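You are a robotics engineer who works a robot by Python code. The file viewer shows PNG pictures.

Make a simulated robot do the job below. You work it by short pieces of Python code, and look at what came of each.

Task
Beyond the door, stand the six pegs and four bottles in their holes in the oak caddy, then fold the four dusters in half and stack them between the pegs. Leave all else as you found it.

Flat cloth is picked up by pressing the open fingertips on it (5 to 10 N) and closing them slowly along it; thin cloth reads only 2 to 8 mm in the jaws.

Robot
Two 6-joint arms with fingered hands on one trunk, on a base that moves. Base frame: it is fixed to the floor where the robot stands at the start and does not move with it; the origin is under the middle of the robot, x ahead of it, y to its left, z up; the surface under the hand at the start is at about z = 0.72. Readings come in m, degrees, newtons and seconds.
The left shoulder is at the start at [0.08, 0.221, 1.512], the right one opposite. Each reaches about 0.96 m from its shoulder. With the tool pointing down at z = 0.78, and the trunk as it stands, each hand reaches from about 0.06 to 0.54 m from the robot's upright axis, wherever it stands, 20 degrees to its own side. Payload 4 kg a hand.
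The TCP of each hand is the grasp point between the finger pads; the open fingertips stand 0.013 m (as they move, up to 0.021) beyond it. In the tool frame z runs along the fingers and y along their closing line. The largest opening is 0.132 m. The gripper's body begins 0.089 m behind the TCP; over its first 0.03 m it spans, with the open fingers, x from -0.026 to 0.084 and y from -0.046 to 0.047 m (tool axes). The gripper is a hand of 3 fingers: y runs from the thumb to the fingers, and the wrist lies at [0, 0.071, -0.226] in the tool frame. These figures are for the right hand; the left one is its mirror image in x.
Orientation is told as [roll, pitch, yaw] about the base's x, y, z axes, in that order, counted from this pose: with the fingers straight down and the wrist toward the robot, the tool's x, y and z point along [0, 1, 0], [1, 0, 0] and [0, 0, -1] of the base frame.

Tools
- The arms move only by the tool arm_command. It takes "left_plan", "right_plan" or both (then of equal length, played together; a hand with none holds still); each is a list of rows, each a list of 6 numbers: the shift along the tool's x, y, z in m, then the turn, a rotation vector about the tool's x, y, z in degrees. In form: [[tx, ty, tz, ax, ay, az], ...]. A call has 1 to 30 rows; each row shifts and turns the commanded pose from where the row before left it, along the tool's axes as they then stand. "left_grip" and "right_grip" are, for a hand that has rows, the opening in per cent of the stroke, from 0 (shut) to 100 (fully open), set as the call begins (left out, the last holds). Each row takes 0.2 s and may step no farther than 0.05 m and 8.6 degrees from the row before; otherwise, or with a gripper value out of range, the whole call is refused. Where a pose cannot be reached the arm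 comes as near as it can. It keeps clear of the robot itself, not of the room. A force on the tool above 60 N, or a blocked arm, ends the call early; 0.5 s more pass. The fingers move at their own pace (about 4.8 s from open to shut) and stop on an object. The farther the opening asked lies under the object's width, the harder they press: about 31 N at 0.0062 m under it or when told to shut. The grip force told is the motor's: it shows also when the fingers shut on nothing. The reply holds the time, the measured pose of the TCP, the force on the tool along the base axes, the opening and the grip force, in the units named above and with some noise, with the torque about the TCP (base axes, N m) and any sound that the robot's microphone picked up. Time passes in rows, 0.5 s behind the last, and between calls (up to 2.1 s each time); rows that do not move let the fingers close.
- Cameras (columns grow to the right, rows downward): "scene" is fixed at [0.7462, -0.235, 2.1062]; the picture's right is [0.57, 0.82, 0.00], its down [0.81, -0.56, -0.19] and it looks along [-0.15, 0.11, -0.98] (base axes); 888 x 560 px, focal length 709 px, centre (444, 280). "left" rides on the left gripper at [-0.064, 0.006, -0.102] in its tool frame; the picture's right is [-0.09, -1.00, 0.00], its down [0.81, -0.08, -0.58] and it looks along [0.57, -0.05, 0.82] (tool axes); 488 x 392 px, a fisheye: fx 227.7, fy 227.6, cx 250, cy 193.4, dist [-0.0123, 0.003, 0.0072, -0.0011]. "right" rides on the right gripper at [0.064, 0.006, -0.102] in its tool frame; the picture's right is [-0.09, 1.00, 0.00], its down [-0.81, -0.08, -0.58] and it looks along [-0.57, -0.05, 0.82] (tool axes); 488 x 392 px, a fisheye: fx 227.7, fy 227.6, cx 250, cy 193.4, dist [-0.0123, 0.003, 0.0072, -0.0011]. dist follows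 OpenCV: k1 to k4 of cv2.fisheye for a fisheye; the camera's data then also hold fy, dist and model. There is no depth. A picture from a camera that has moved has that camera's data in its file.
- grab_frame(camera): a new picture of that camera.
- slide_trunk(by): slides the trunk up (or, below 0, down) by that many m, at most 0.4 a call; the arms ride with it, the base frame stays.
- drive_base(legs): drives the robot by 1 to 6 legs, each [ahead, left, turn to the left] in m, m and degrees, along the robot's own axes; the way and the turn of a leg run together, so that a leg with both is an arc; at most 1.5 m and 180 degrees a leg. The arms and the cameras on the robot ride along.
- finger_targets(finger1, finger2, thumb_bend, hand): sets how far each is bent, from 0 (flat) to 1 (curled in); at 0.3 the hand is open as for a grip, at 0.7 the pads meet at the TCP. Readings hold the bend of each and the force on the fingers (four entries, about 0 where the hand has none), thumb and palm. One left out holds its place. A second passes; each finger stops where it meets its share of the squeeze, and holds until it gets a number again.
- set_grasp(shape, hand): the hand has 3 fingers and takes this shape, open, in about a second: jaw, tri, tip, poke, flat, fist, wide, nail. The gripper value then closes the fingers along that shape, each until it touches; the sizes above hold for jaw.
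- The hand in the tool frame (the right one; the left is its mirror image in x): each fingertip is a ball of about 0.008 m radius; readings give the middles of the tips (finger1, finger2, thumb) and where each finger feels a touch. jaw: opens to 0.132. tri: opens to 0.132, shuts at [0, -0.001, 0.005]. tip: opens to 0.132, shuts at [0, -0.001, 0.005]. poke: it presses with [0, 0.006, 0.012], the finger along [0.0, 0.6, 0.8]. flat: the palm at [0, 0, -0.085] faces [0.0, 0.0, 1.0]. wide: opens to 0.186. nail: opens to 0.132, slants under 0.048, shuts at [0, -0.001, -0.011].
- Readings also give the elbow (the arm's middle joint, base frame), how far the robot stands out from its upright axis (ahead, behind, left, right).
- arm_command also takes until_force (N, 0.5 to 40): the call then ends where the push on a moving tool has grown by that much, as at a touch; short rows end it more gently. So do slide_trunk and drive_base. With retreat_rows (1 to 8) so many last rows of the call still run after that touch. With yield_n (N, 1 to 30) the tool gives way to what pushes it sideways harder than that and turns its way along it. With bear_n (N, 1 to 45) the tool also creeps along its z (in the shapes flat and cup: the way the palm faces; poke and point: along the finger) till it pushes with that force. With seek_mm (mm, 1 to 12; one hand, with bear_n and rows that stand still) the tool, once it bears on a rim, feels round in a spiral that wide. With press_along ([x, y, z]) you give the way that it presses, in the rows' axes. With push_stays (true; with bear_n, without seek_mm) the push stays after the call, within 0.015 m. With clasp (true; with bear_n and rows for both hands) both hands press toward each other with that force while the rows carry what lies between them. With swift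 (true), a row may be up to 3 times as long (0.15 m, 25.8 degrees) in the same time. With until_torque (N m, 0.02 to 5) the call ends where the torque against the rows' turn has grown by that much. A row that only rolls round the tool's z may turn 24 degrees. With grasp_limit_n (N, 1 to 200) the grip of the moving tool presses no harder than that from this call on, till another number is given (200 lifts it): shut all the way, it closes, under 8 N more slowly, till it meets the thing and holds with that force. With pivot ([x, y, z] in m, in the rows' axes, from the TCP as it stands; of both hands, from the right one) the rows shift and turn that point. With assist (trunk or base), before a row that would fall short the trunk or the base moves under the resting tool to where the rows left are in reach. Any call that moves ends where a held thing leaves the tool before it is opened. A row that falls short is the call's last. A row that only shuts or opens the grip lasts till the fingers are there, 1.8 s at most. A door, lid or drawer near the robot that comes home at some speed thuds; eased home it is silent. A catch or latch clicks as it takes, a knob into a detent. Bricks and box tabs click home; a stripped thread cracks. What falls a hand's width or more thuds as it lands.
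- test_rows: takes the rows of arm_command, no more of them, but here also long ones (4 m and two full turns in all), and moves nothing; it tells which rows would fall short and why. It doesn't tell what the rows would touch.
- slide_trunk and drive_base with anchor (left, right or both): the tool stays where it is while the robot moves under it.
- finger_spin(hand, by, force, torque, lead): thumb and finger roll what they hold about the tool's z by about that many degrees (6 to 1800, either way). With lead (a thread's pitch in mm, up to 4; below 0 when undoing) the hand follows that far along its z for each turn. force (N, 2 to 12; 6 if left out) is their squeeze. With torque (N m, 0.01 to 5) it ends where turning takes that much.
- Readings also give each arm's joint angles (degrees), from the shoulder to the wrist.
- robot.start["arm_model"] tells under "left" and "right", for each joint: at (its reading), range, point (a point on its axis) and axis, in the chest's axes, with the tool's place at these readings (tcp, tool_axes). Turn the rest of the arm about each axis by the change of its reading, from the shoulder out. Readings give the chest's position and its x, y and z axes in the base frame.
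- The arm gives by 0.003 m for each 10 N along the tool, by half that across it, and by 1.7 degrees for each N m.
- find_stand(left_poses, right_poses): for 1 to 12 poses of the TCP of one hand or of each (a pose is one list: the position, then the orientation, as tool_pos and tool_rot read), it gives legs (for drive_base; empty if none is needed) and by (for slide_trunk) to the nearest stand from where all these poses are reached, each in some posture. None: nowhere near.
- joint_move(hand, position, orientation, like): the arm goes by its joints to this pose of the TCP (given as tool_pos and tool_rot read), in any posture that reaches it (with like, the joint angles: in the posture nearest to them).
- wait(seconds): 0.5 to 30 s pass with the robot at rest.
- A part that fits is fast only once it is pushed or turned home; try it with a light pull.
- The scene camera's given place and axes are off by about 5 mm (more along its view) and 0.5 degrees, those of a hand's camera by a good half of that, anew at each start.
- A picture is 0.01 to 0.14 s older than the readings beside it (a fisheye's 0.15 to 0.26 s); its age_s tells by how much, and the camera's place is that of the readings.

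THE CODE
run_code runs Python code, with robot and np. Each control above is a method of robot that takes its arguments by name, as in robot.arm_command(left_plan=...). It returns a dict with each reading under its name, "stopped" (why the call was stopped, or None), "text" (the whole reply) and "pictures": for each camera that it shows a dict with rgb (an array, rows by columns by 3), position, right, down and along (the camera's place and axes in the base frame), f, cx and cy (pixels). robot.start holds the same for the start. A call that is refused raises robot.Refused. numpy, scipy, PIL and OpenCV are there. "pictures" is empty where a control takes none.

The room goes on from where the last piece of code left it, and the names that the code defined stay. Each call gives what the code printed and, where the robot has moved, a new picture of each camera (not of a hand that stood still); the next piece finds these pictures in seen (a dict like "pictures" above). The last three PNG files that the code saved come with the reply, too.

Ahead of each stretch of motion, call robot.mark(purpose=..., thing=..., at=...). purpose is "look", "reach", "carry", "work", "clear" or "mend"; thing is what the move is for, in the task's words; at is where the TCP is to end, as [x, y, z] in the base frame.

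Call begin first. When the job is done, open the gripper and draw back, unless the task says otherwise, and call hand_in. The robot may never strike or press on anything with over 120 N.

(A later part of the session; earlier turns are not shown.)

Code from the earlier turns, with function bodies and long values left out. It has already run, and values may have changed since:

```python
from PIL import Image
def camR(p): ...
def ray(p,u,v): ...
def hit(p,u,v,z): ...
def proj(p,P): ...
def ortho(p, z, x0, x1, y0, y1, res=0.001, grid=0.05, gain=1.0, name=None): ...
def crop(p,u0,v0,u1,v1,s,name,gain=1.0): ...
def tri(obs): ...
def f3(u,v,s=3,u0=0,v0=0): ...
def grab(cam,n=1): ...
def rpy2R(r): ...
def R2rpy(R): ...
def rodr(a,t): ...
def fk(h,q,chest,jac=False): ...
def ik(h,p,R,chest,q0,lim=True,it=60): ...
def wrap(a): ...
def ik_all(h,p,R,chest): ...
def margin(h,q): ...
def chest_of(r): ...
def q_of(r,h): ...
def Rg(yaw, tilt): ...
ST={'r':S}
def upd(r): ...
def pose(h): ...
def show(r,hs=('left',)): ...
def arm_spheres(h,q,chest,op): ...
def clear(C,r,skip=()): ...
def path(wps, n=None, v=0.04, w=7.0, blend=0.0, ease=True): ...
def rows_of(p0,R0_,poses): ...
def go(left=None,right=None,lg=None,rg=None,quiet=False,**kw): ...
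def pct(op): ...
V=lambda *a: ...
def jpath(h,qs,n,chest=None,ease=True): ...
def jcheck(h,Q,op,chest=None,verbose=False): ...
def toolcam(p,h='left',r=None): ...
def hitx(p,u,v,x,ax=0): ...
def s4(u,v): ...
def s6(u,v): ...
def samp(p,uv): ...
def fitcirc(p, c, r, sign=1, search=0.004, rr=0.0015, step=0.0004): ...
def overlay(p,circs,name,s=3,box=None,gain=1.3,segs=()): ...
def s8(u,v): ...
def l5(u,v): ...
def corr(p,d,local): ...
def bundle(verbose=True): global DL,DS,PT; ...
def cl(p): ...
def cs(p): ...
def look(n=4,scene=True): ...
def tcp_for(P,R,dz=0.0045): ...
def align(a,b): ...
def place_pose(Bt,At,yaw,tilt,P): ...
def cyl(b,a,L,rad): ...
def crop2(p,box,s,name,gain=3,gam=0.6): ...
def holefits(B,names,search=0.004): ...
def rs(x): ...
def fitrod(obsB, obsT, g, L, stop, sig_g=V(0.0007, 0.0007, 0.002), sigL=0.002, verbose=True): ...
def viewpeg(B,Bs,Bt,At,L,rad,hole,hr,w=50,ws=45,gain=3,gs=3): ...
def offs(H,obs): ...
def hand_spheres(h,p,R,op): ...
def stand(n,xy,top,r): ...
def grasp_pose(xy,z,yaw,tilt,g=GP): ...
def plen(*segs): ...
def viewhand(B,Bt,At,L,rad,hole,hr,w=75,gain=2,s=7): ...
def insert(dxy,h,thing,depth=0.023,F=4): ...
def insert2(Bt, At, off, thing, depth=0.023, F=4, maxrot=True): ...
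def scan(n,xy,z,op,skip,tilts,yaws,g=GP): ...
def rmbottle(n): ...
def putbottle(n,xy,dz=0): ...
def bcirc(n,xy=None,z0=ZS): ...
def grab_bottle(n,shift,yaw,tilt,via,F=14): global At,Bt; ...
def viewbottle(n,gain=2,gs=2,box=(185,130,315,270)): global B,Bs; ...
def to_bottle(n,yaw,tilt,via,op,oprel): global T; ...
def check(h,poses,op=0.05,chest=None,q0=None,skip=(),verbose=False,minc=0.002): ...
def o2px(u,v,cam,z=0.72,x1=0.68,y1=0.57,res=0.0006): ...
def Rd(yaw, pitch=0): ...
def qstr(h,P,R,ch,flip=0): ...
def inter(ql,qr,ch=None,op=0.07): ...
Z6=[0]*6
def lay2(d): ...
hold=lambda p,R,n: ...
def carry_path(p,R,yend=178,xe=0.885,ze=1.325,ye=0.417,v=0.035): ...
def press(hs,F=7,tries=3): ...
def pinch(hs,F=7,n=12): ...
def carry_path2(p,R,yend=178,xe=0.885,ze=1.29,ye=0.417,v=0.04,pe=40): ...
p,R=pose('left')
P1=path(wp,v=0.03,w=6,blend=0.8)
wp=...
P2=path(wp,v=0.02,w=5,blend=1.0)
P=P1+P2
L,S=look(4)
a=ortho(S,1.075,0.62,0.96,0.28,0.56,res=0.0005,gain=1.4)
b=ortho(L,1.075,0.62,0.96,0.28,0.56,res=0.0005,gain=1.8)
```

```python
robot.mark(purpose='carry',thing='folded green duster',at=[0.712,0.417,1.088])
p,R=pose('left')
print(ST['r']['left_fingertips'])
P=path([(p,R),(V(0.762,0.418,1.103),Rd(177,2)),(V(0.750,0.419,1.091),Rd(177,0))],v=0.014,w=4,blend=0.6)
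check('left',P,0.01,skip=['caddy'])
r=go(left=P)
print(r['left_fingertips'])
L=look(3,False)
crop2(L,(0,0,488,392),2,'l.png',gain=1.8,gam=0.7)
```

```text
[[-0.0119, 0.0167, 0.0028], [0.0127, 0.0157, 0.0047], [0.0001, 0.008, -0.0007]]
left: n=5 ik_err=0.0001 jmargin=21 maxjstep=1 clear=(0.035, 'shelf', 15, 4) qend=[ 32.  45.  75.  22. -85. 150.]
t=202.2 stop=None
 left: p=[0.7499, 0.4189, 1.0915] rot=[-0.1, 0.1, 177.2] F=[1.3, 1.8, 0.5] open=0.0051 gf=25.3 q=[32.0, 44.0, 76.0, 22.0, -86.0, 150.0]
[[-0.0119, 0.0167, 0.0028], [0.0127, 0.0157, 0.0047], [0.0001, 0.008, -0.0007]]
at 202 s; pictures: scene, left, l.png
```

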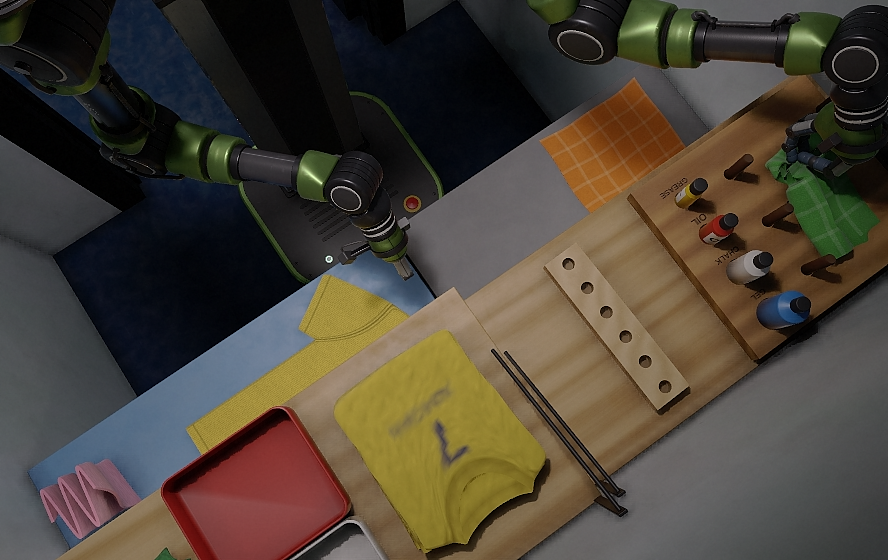

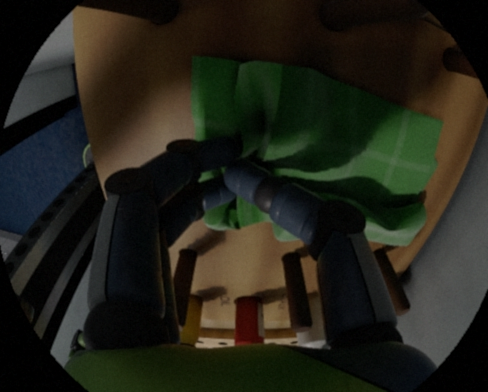

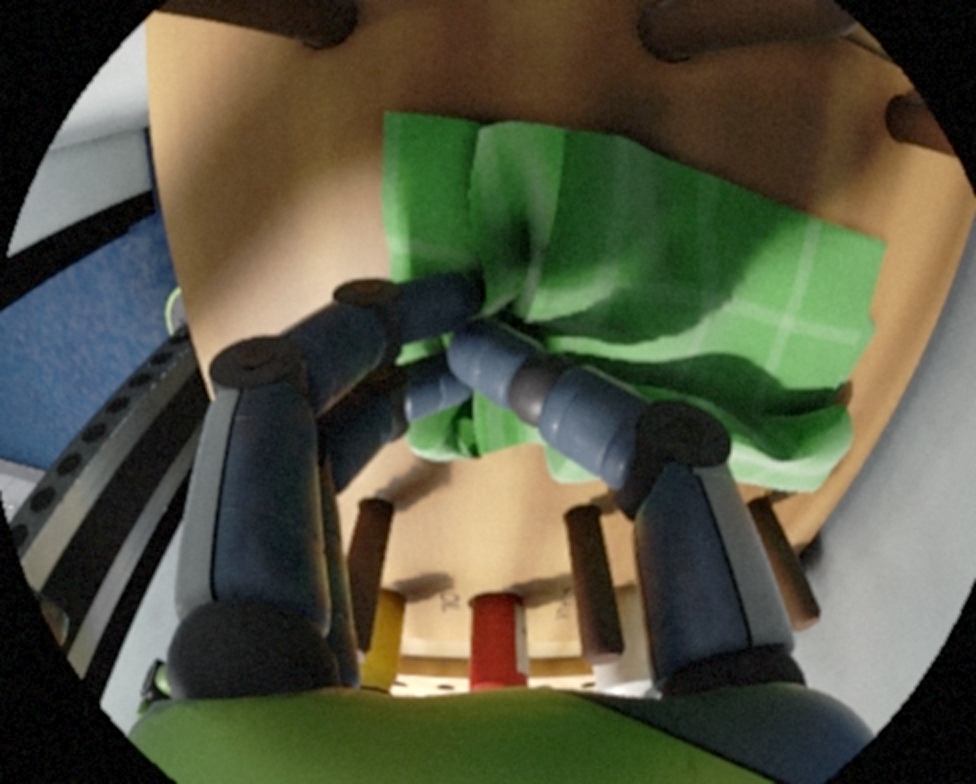

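```python
L,S=look(4)
a=ortho(S,1.075,0.62,0.96,0.28,0.56,res=0.0005,gain=1.4)
b=ortho(L,1.075,0.62,0.96,0.28,0.56,res=0.0005,gain=1.8)
Image.fromarray(np.hstack([a,b])).save('o.png')
```

```text
at 202 s; pictures: o.png
```

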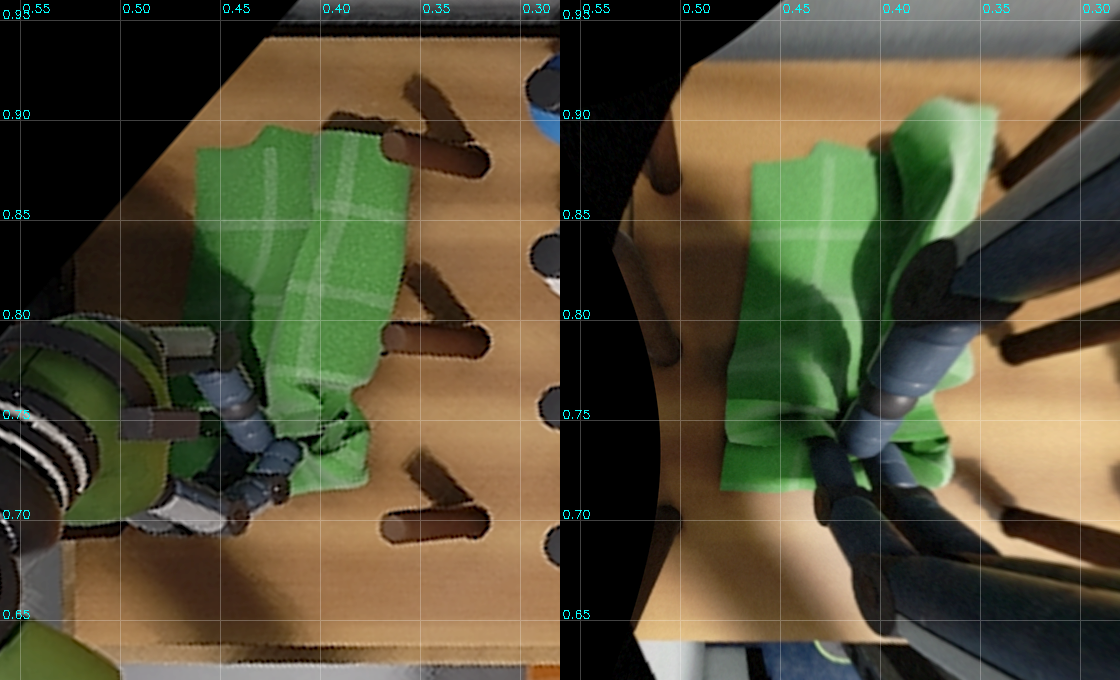

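```python
robot.mark(purpose='work',thing='folded green duster (spread flat)',at=[0.722,0.419,1.087])
r=upd(robot.arm_command(left_plan=[Z6]*3,bear_n=4)); show(r,['left'])
n=11
r=upd(robot.arm_command(left_plan=[[0,0.028/n,0,0,0,0]]*n,left_grip=pct(0.068),bear_n=4)); show(r,['left']); print(r['left_fingertips'])
L,S=look(4)
a=ortho(S,1.075,0.62,0.96,0.28,0.56,res=0.0005,gain=1.4)
b=ortho(L,1.075,0.62,0.96,0.28,0.56,res=0.0005,gain=1.8)
Image.fromarray(np.hstack([a,b])).save('o.png')
crop2(L,(0,0,488,392),2,'l.png',gain=1.8,gam=0.7)
```

```text
t=203.0 stop=None
 left: p=[0.7497, 0.4191, 1.0895] rot=[0.0, 0.0, 177.2] F=[1.5, 1.6, 1.8] open=0.0051 gf=24.7 q=[32.0, 44.0, 76.0, 22.0, -86.0, 150.0]
t=205.7 stop=None
 left: p=[0.7233, 0.4197, 1.0847] rot=[-0.1, 0.5, 177.1] F=[3.1, 0.5, 4.8] open=0.0679 gf=0.1 q=[34.0, 40.0, 82.0, 23.0, -88.0, 150.0]
[[-0.0115, 0.0417, 0.0045], [0.0118, 0.0414, 0.0046], [0.0003, -0.0433, 0.0042]]
at 206 s; pictures: scene, left, o.png, l.png
```

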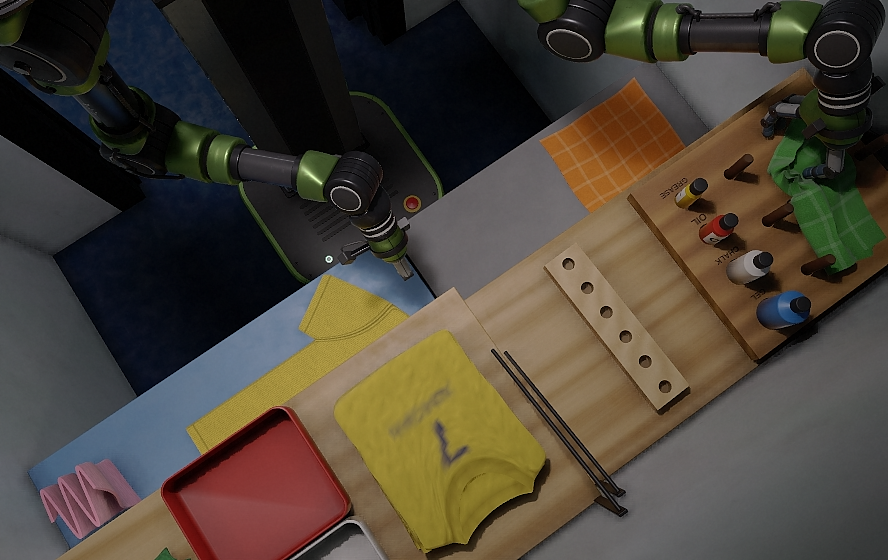

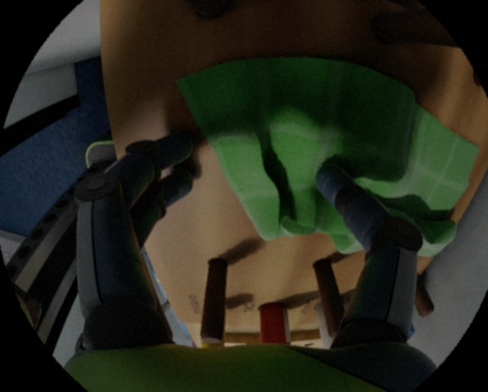

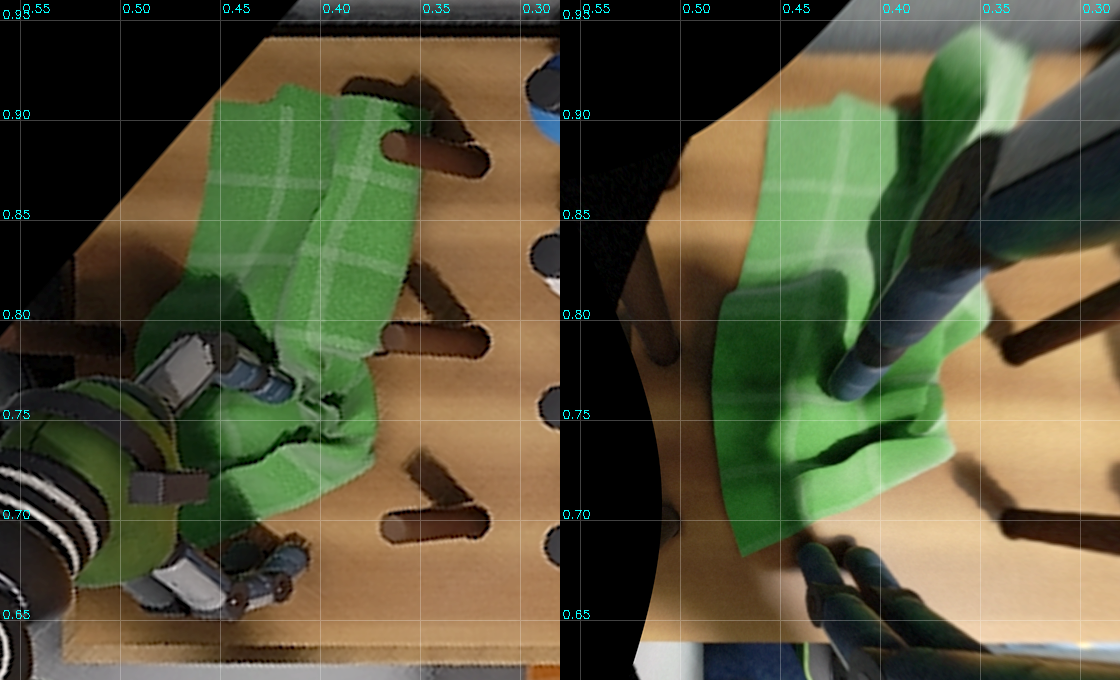

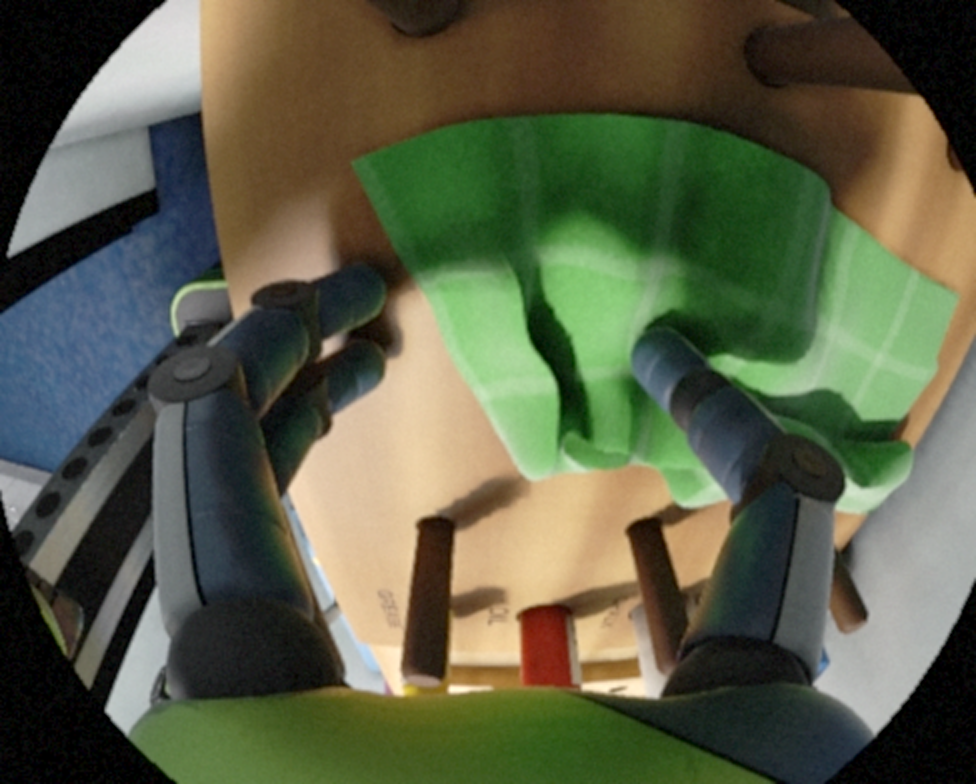

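```python
robot.mark(purpose='mend',thing='pleat in the green duster',at=[0.76,0.395,1.087])
p,R=pose('left')
P=path([(p,R),(p+V(0.002,0,0.03),Rd(177)),(V(0.745,0.40,1.15),Rd(176))],v=0.025,w=4,blend=0.6)
check('left',P,0.07,skip=['caddy'])
r=go(left=P)
L,S=look(4)
a=ortho(S,1.075,0.62,0.96,0.28,0.56,res=0.0005,gain=1.4)
b=ortho(L,1.075,0.62,0.96,0.28,0.56,res=0.0005,gain=1.8)
Image.fromarray(np.hstack([a,b])).save('o.png')
crop2(L,(100,40,420,280),3,'l.png',gain=1.8,gam=0.7)
crop2(S,(740,110,888,290),5,'s.png',gain=1.6,gam=0.8)
```

```text
left: n=5 ik_err=0.0001 jmargin=19 maxjstep=2 clear=(0.038, 'shelf', 7, 0) qend=[ 31.  47.  81.  21. -93. 153.]
t=207.3 stop=None
 left: p=[0.7447, 0.4009, 1.1469] rot=[0.1, -0.3, 176.1] F=[0.9, 1.1, -0.9] open=0.0679 gf=0.3 q=[31.0, 47.0, 81.0, 22.0, -94.0, 153.0]
at 207 s; pictures: scene, left, o.png, l.png, s.png
```

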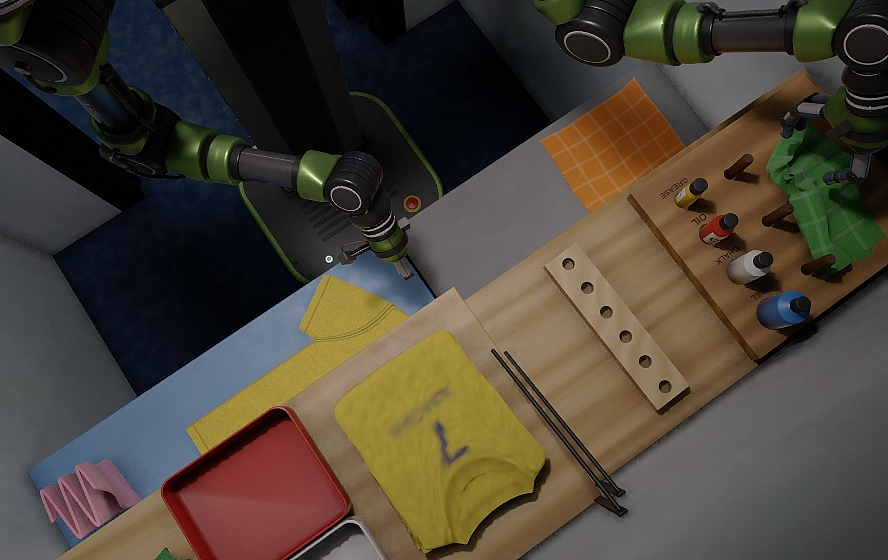

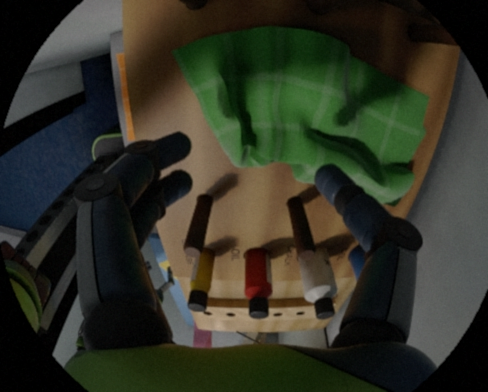

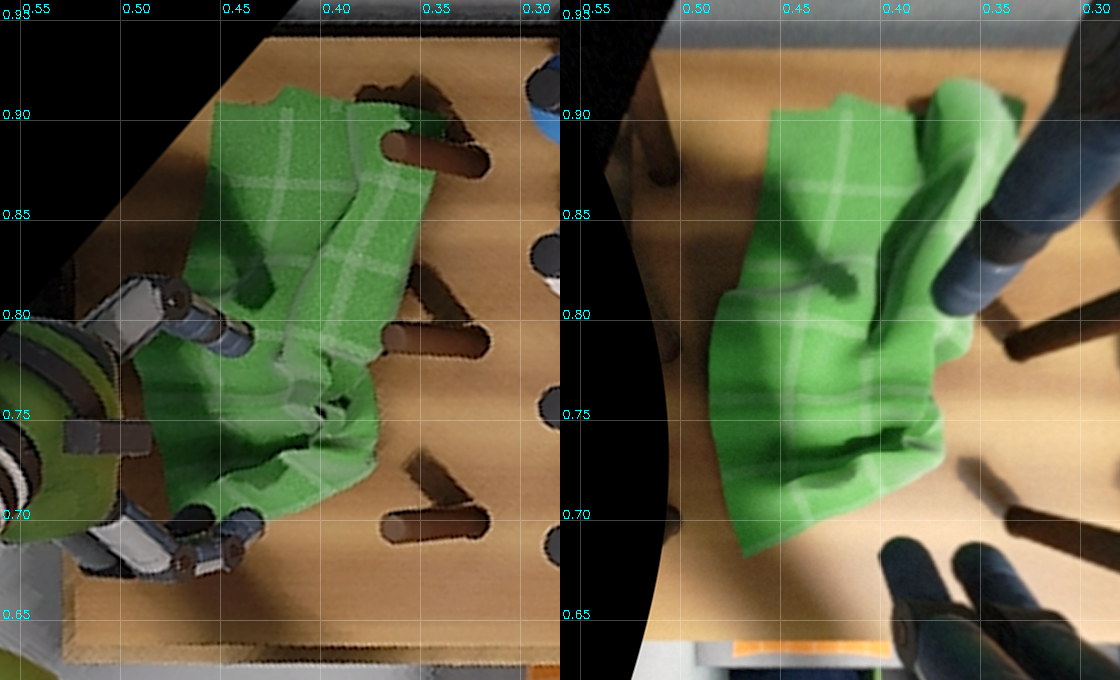

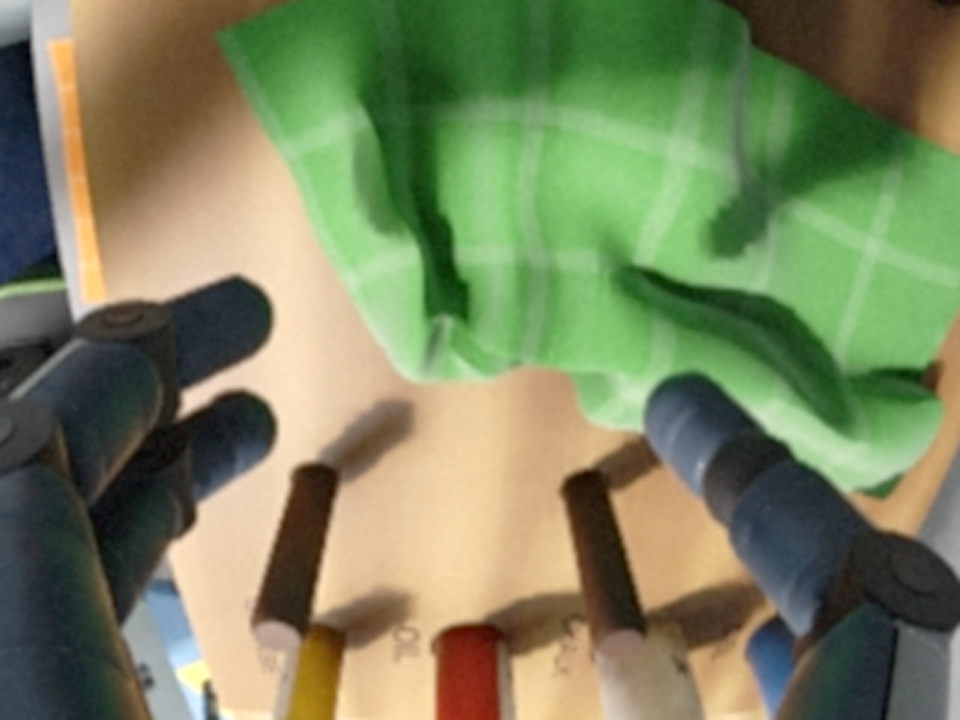

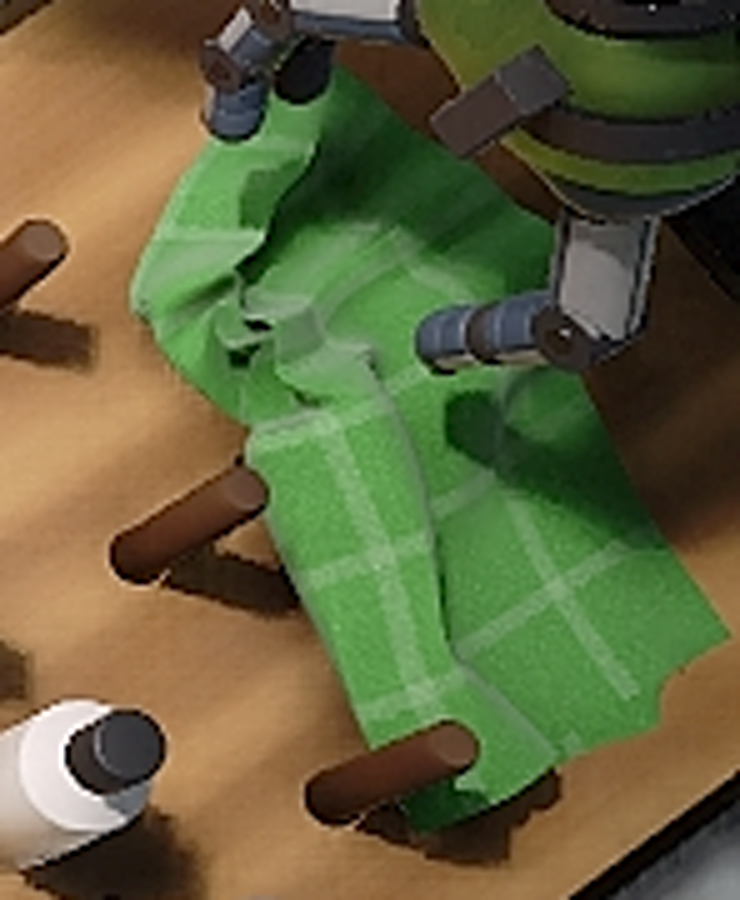

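```python
p,R=pose('left')
Rs=Rd(181)
P=path([(p,R),(V(0.762,0.397,1.125),Rs),(V(0.763,0.396,1.090),Rs)],v=0.018,w=4,blend=0.6)
check('left',P,0.05,skip=['caddy'])
r=go(left=P,lg=pct(0.047))
r=press(['left'],6)
L=look(3,False)
crop2(L,(0,0,488,392),2,'l0.png',gain=1.8,gam=0.7)
print(r['left_fingertips'], r.get('left_finger_forces'), [k for k in r.keys() if k.startswith('left')])
```

```text
left: n=5 ik_err=0.0001 jmargin=15 maxjstep=3 clear=(0.034, 'shelf', 23, 4) qend=[ 29.  44.  76.  18. -84. 156.]
t=208.8 stop=None
 left: p=[0.7625, 0.3955, 1.0905] rot=[0.0, -0.4, -178.9] F=[0.6, 2.2, 0.3] open=0.0464 gf=0.0 q=[29.0, 44.0, 77.0, 18.0, -84.0, 156.0]
press [3.6] [1.0869]
press [4.8] [1.0864]
[[-0.0124, 0.0311, 0.0051], [0.0119, 0.0308, 0.0052], [0.0, -0.0321, 0.004]] None ['left_tool_pos', 'left_tool_rot', 'left_force', 'left_mean force', 'left_moment', 'left_opening', 'left_finger_force', 'left_shape', 'left_bend', 'left_finger forces', 'left_fingertips', 'left_joint angles', 'left_elbow', "left joints allow a turn about the tool's z of"]
at 211 s; pictures: scene, left, l0.png
```

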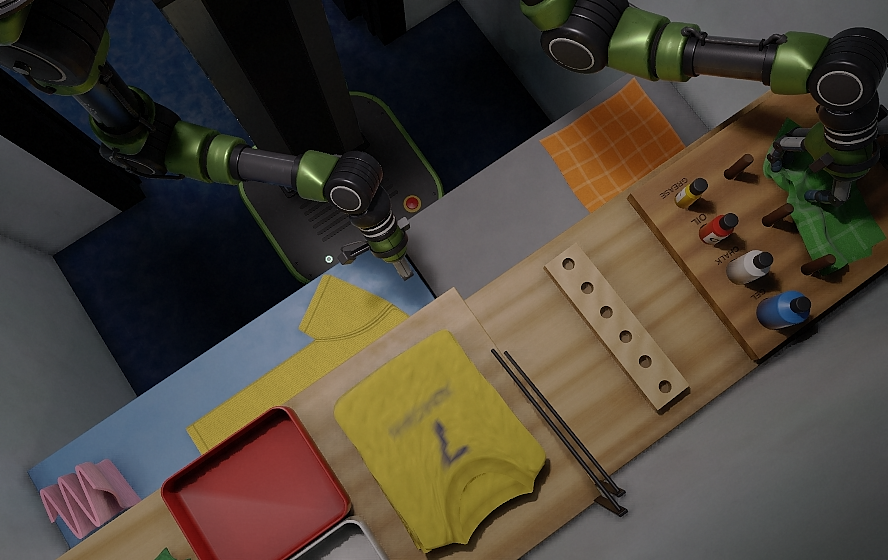

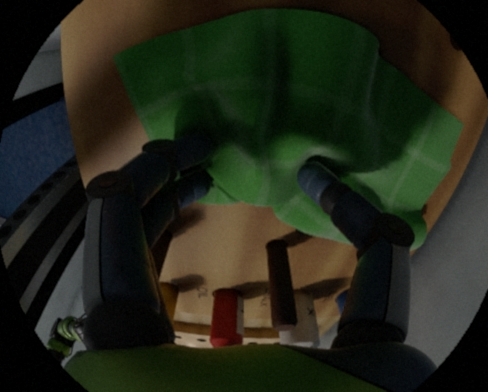

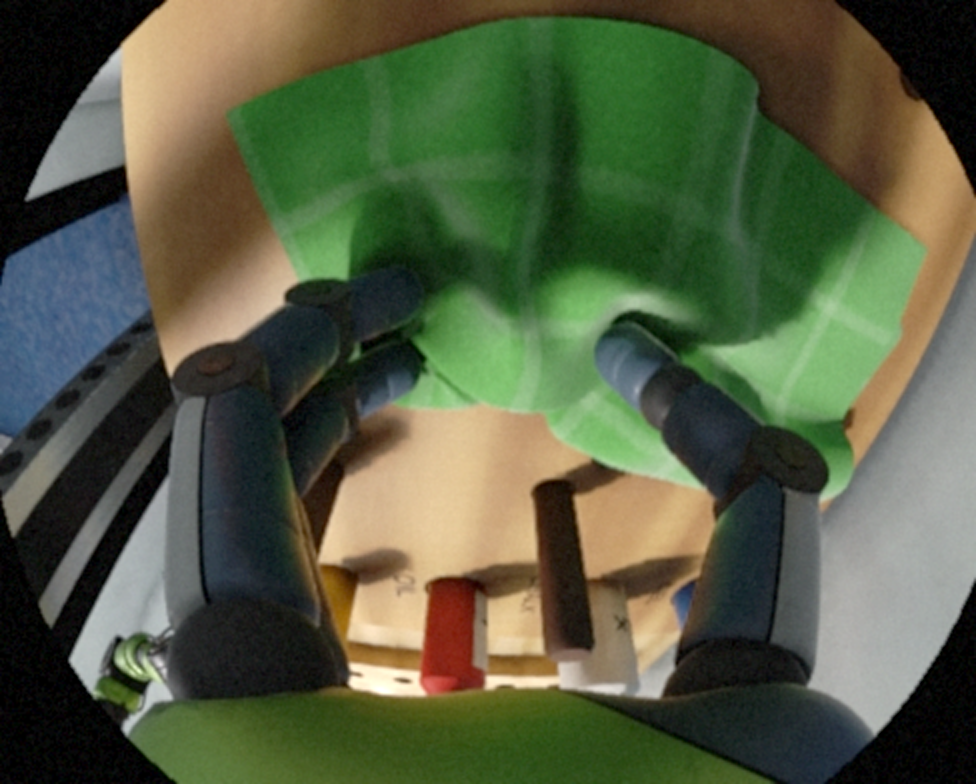

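```python
print(ST['r']['left_finger forces'])
n=10
r=upd(robot.arm_command(left_plan=[[0,0.027/n,0,0,0,0]]*n,left_grip=pct(0.10),bear_n=6)); show(r,['left']); print(r['left_fingertips'],r['left_finger forces'])
L,S=look(4)
a=ortho(S,1.075,0.62,0.96,0.28,0.56,res=0.0005,gain=1.4)
b=ortho(L,1.075,0.62,0.96,0.28,0.56,res=0.0005,gain=1.8)
Image.fromarray(np.hstack([a,b])).save('o.png')
crop2(L,(0,0,488,392),2,'l.png',gain=1.8,gam=0.7)
crop2(S,(740,110,888,290),5,'s.png',gain=1.6,gam=0.8)
```

```text
[0.0, 0.0, 0.0, 0.0, 0.0, 0.1]
t=213.5 stop=None
 left: p=[0.7363, 0.3947, 1.0849] rot=[0.0, -0.2, -178.9] F=[1.6, 1.2, 4.0] open=0.0675 gf=0.7 q=[31.0, 40.0, 83.0, 18.0, -87.0, 156.0]
[[-0.0118, 0.0375, 0.0051], [0.0129, 0.0448, 0.0049], [0.0008, -0.0445, 0.0036]] [0.0, 0.0, 0.0, 0.1, 0.0, 0.0]
at 213 s; pictures: scene, left, o.png, l.png, s.png
```

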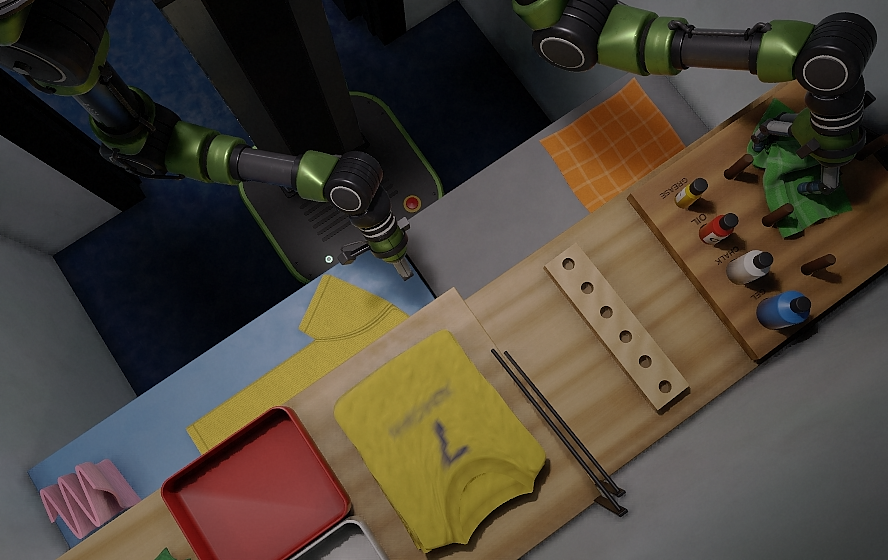

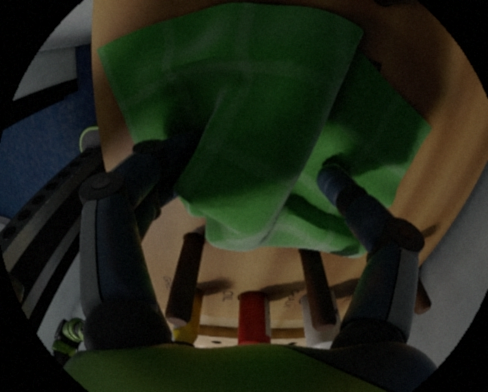

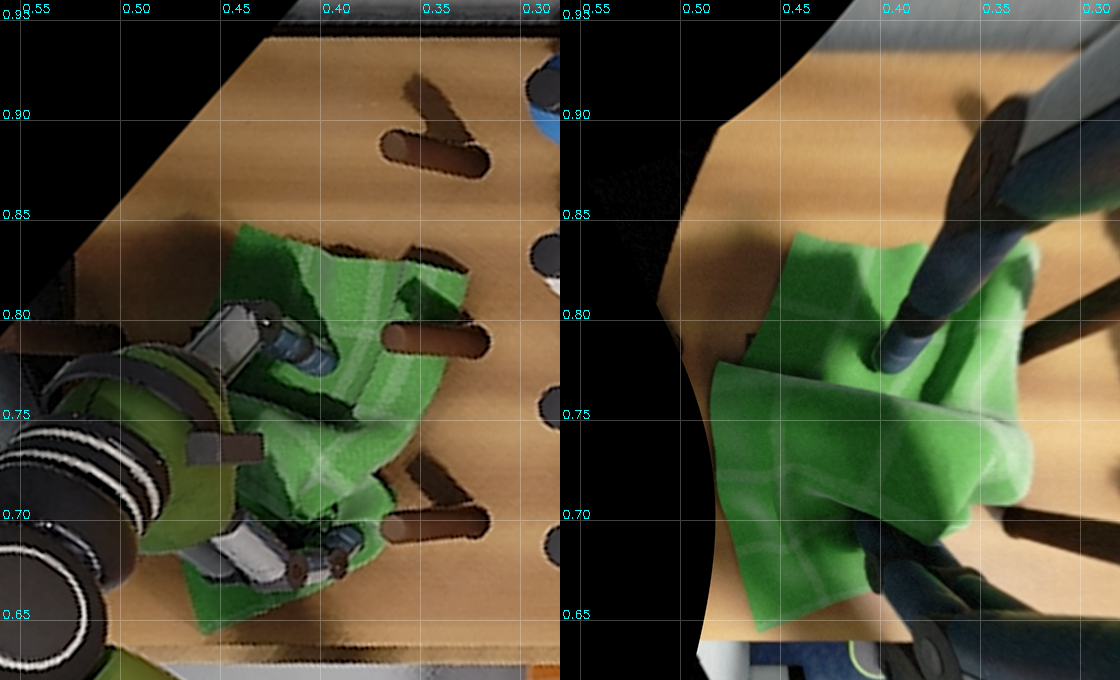

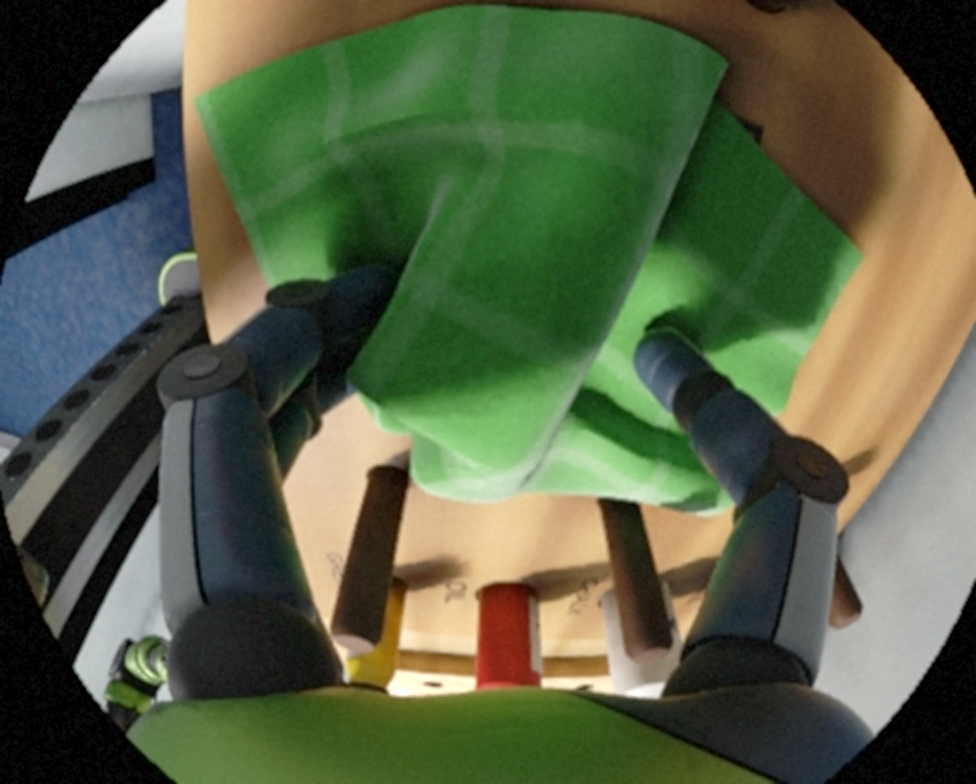

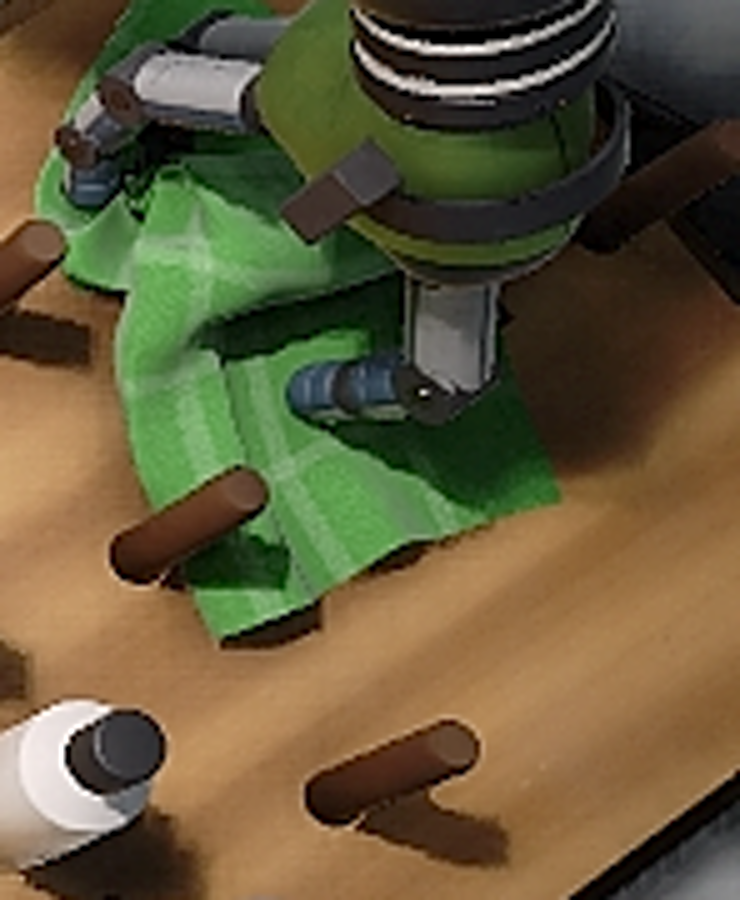

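```python
print(ST['r']['text'])
g=robot.grab_frame(camera='left'); print(g['text'])
L,S=look(6)
crop2(L,(0,0,488,392),2,'l.png',gain=2.0,gam=0.7)
crop2(S,(730,80,888,260),5,'s.png',gain=1.8,gam=0.8)
```

```text
t: 213.5
left_tool_pos: [0.7363, 0.3947, 1.0849]
left_tool_rot: [0.0, -0.2, -178.9]
left_force: [1.6, 1.2, 4.0]
left_moment: [-0.25, 0.08, -0.04]
left_opening: 0.0675
left_finger_force: 0.7
left_shape: jaw
left_bend: [0.53, 0.48, 0.49]
left_finger forces: [0.0, 0.0, 0.0, 0.1, 0.0, 0.0]
left_fingertips: [[-0.0118, 0.0375, 0.0051], [0.0129, 0.0448, 0.0049], [0.0008, -0.0445, 0.0036]]
left_joint angles: [30.7, 40.0, 0.0, 82.8, 18.3, -86.8, 155.6]
left_elbow: [0.398, 0.237, 1.159]
right_tool_pos: [0.4501, -0.1492, 0.8294]
right_tool_rot: [0.0, 0.0, 179.1]
right_force: [-0.4, 0.1, -0.1]
right_moment: [-0.01, -0.03, 0.01]
right_opening: 0.0597
right_finger_force: 0.0
right_shape: jaw
right_bend: [0.52, 0.52, 0.52]
right_finger forces: [0.1, 0.0, 0.0, 0.0, 0.0, 0.0]
right_fingertips: [[0.012, 0.0383, 0.0062], [-0.0115, 0.038, 0.0057], [-0.0004, -0.0387, 0.0041]]
right_joint angles: [-42.4, -14.3, 0.0, 111.7, 151.8, 68.4, 46.7]
right_elbow: [0.122, -0.379, 1.049]
left joints allow a turn about the tool's z of: [70.0, -10.0]
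trunk travel left (down, up): [-0.674, 0.166]
robot x, y, heading: [0.0838, -0.1239, -0.3]
stands out: [0.72, 0.29, 0.61, 0.33]
chest position: [0.087, -0.1201, 1.4215]
chest axes: [[1.0, -0.0038, -0.0017], [0.0038, 1.0, -0.0005], [0.0017, 0.0005, 1.0]]
taken
at 213 s; pictures: l.png, s.png
```

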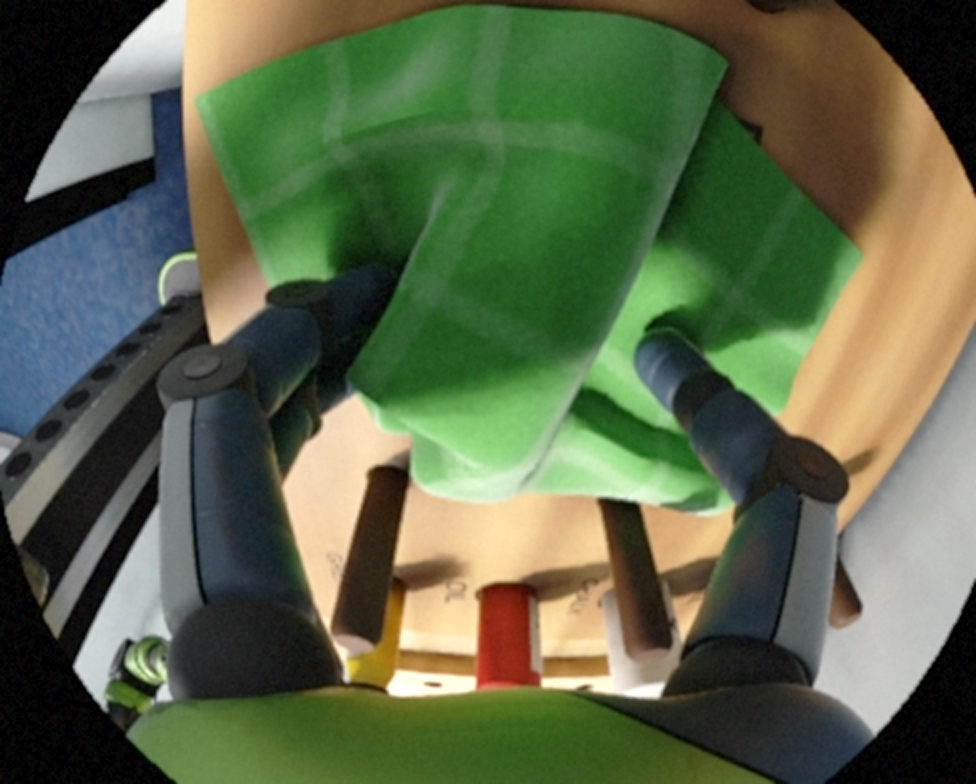

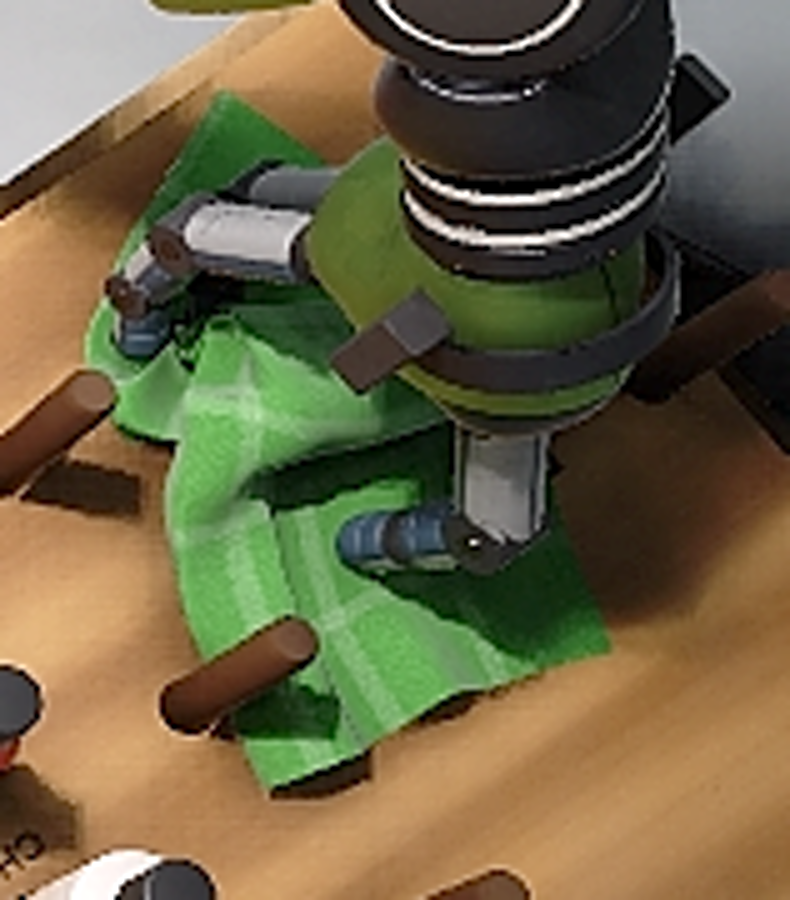

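```python
p,R=pose('left')
P=path([(p,R),(p+V(0,0,0.04),R),(V(0.725,0.385,1.185),Rd(178,5))],v=0.025,w=4,blend=0.6)
check('left',P,0.07,skip=['caddy'])
r=go(left=P,lg=pct(0.066))
L,S=look(6)
a=ortho(S,1.075,0.62,0.96,0.28,0.56,res=0.0005,gain=1.4)
b=ortho(L,1.075,0.62,0.96,0.28,0.56,res=0.0005,gain=1.8)
Image.fromarray(np.hstack([a,b])).save('o.png')
crop2(L,(120,20,380,220),4,'l.png',gain=1.8,gam=0.7)
crop2(S,(730,90,888,260),5,'s.png',gain=1.6,gam=0.8)
```

```text
left: n=6 ik_err=0.0001 jmargin=14 maxjstep=3 clear=(0.039, 'shelf', 23, 0) qend=[ 32.  44.  92.  23. -96. 158.]
t=214.5 stop=stopped in row 3 (left hand): the held thing left the tool; the commanded pose is now the measured one
 left: p=[0.7332, 0.3935, 1.1278] rot=[-0.1, 0.7, -179.5] F=[0.9, 1.3, -1.7] open=0.0659 gf=0.0 q=[31.0, 42.0, 86.0, 19.0, -92.0, 157.0]
at 215 s; pictures: scene, left, o.png, l.png, s.png
```

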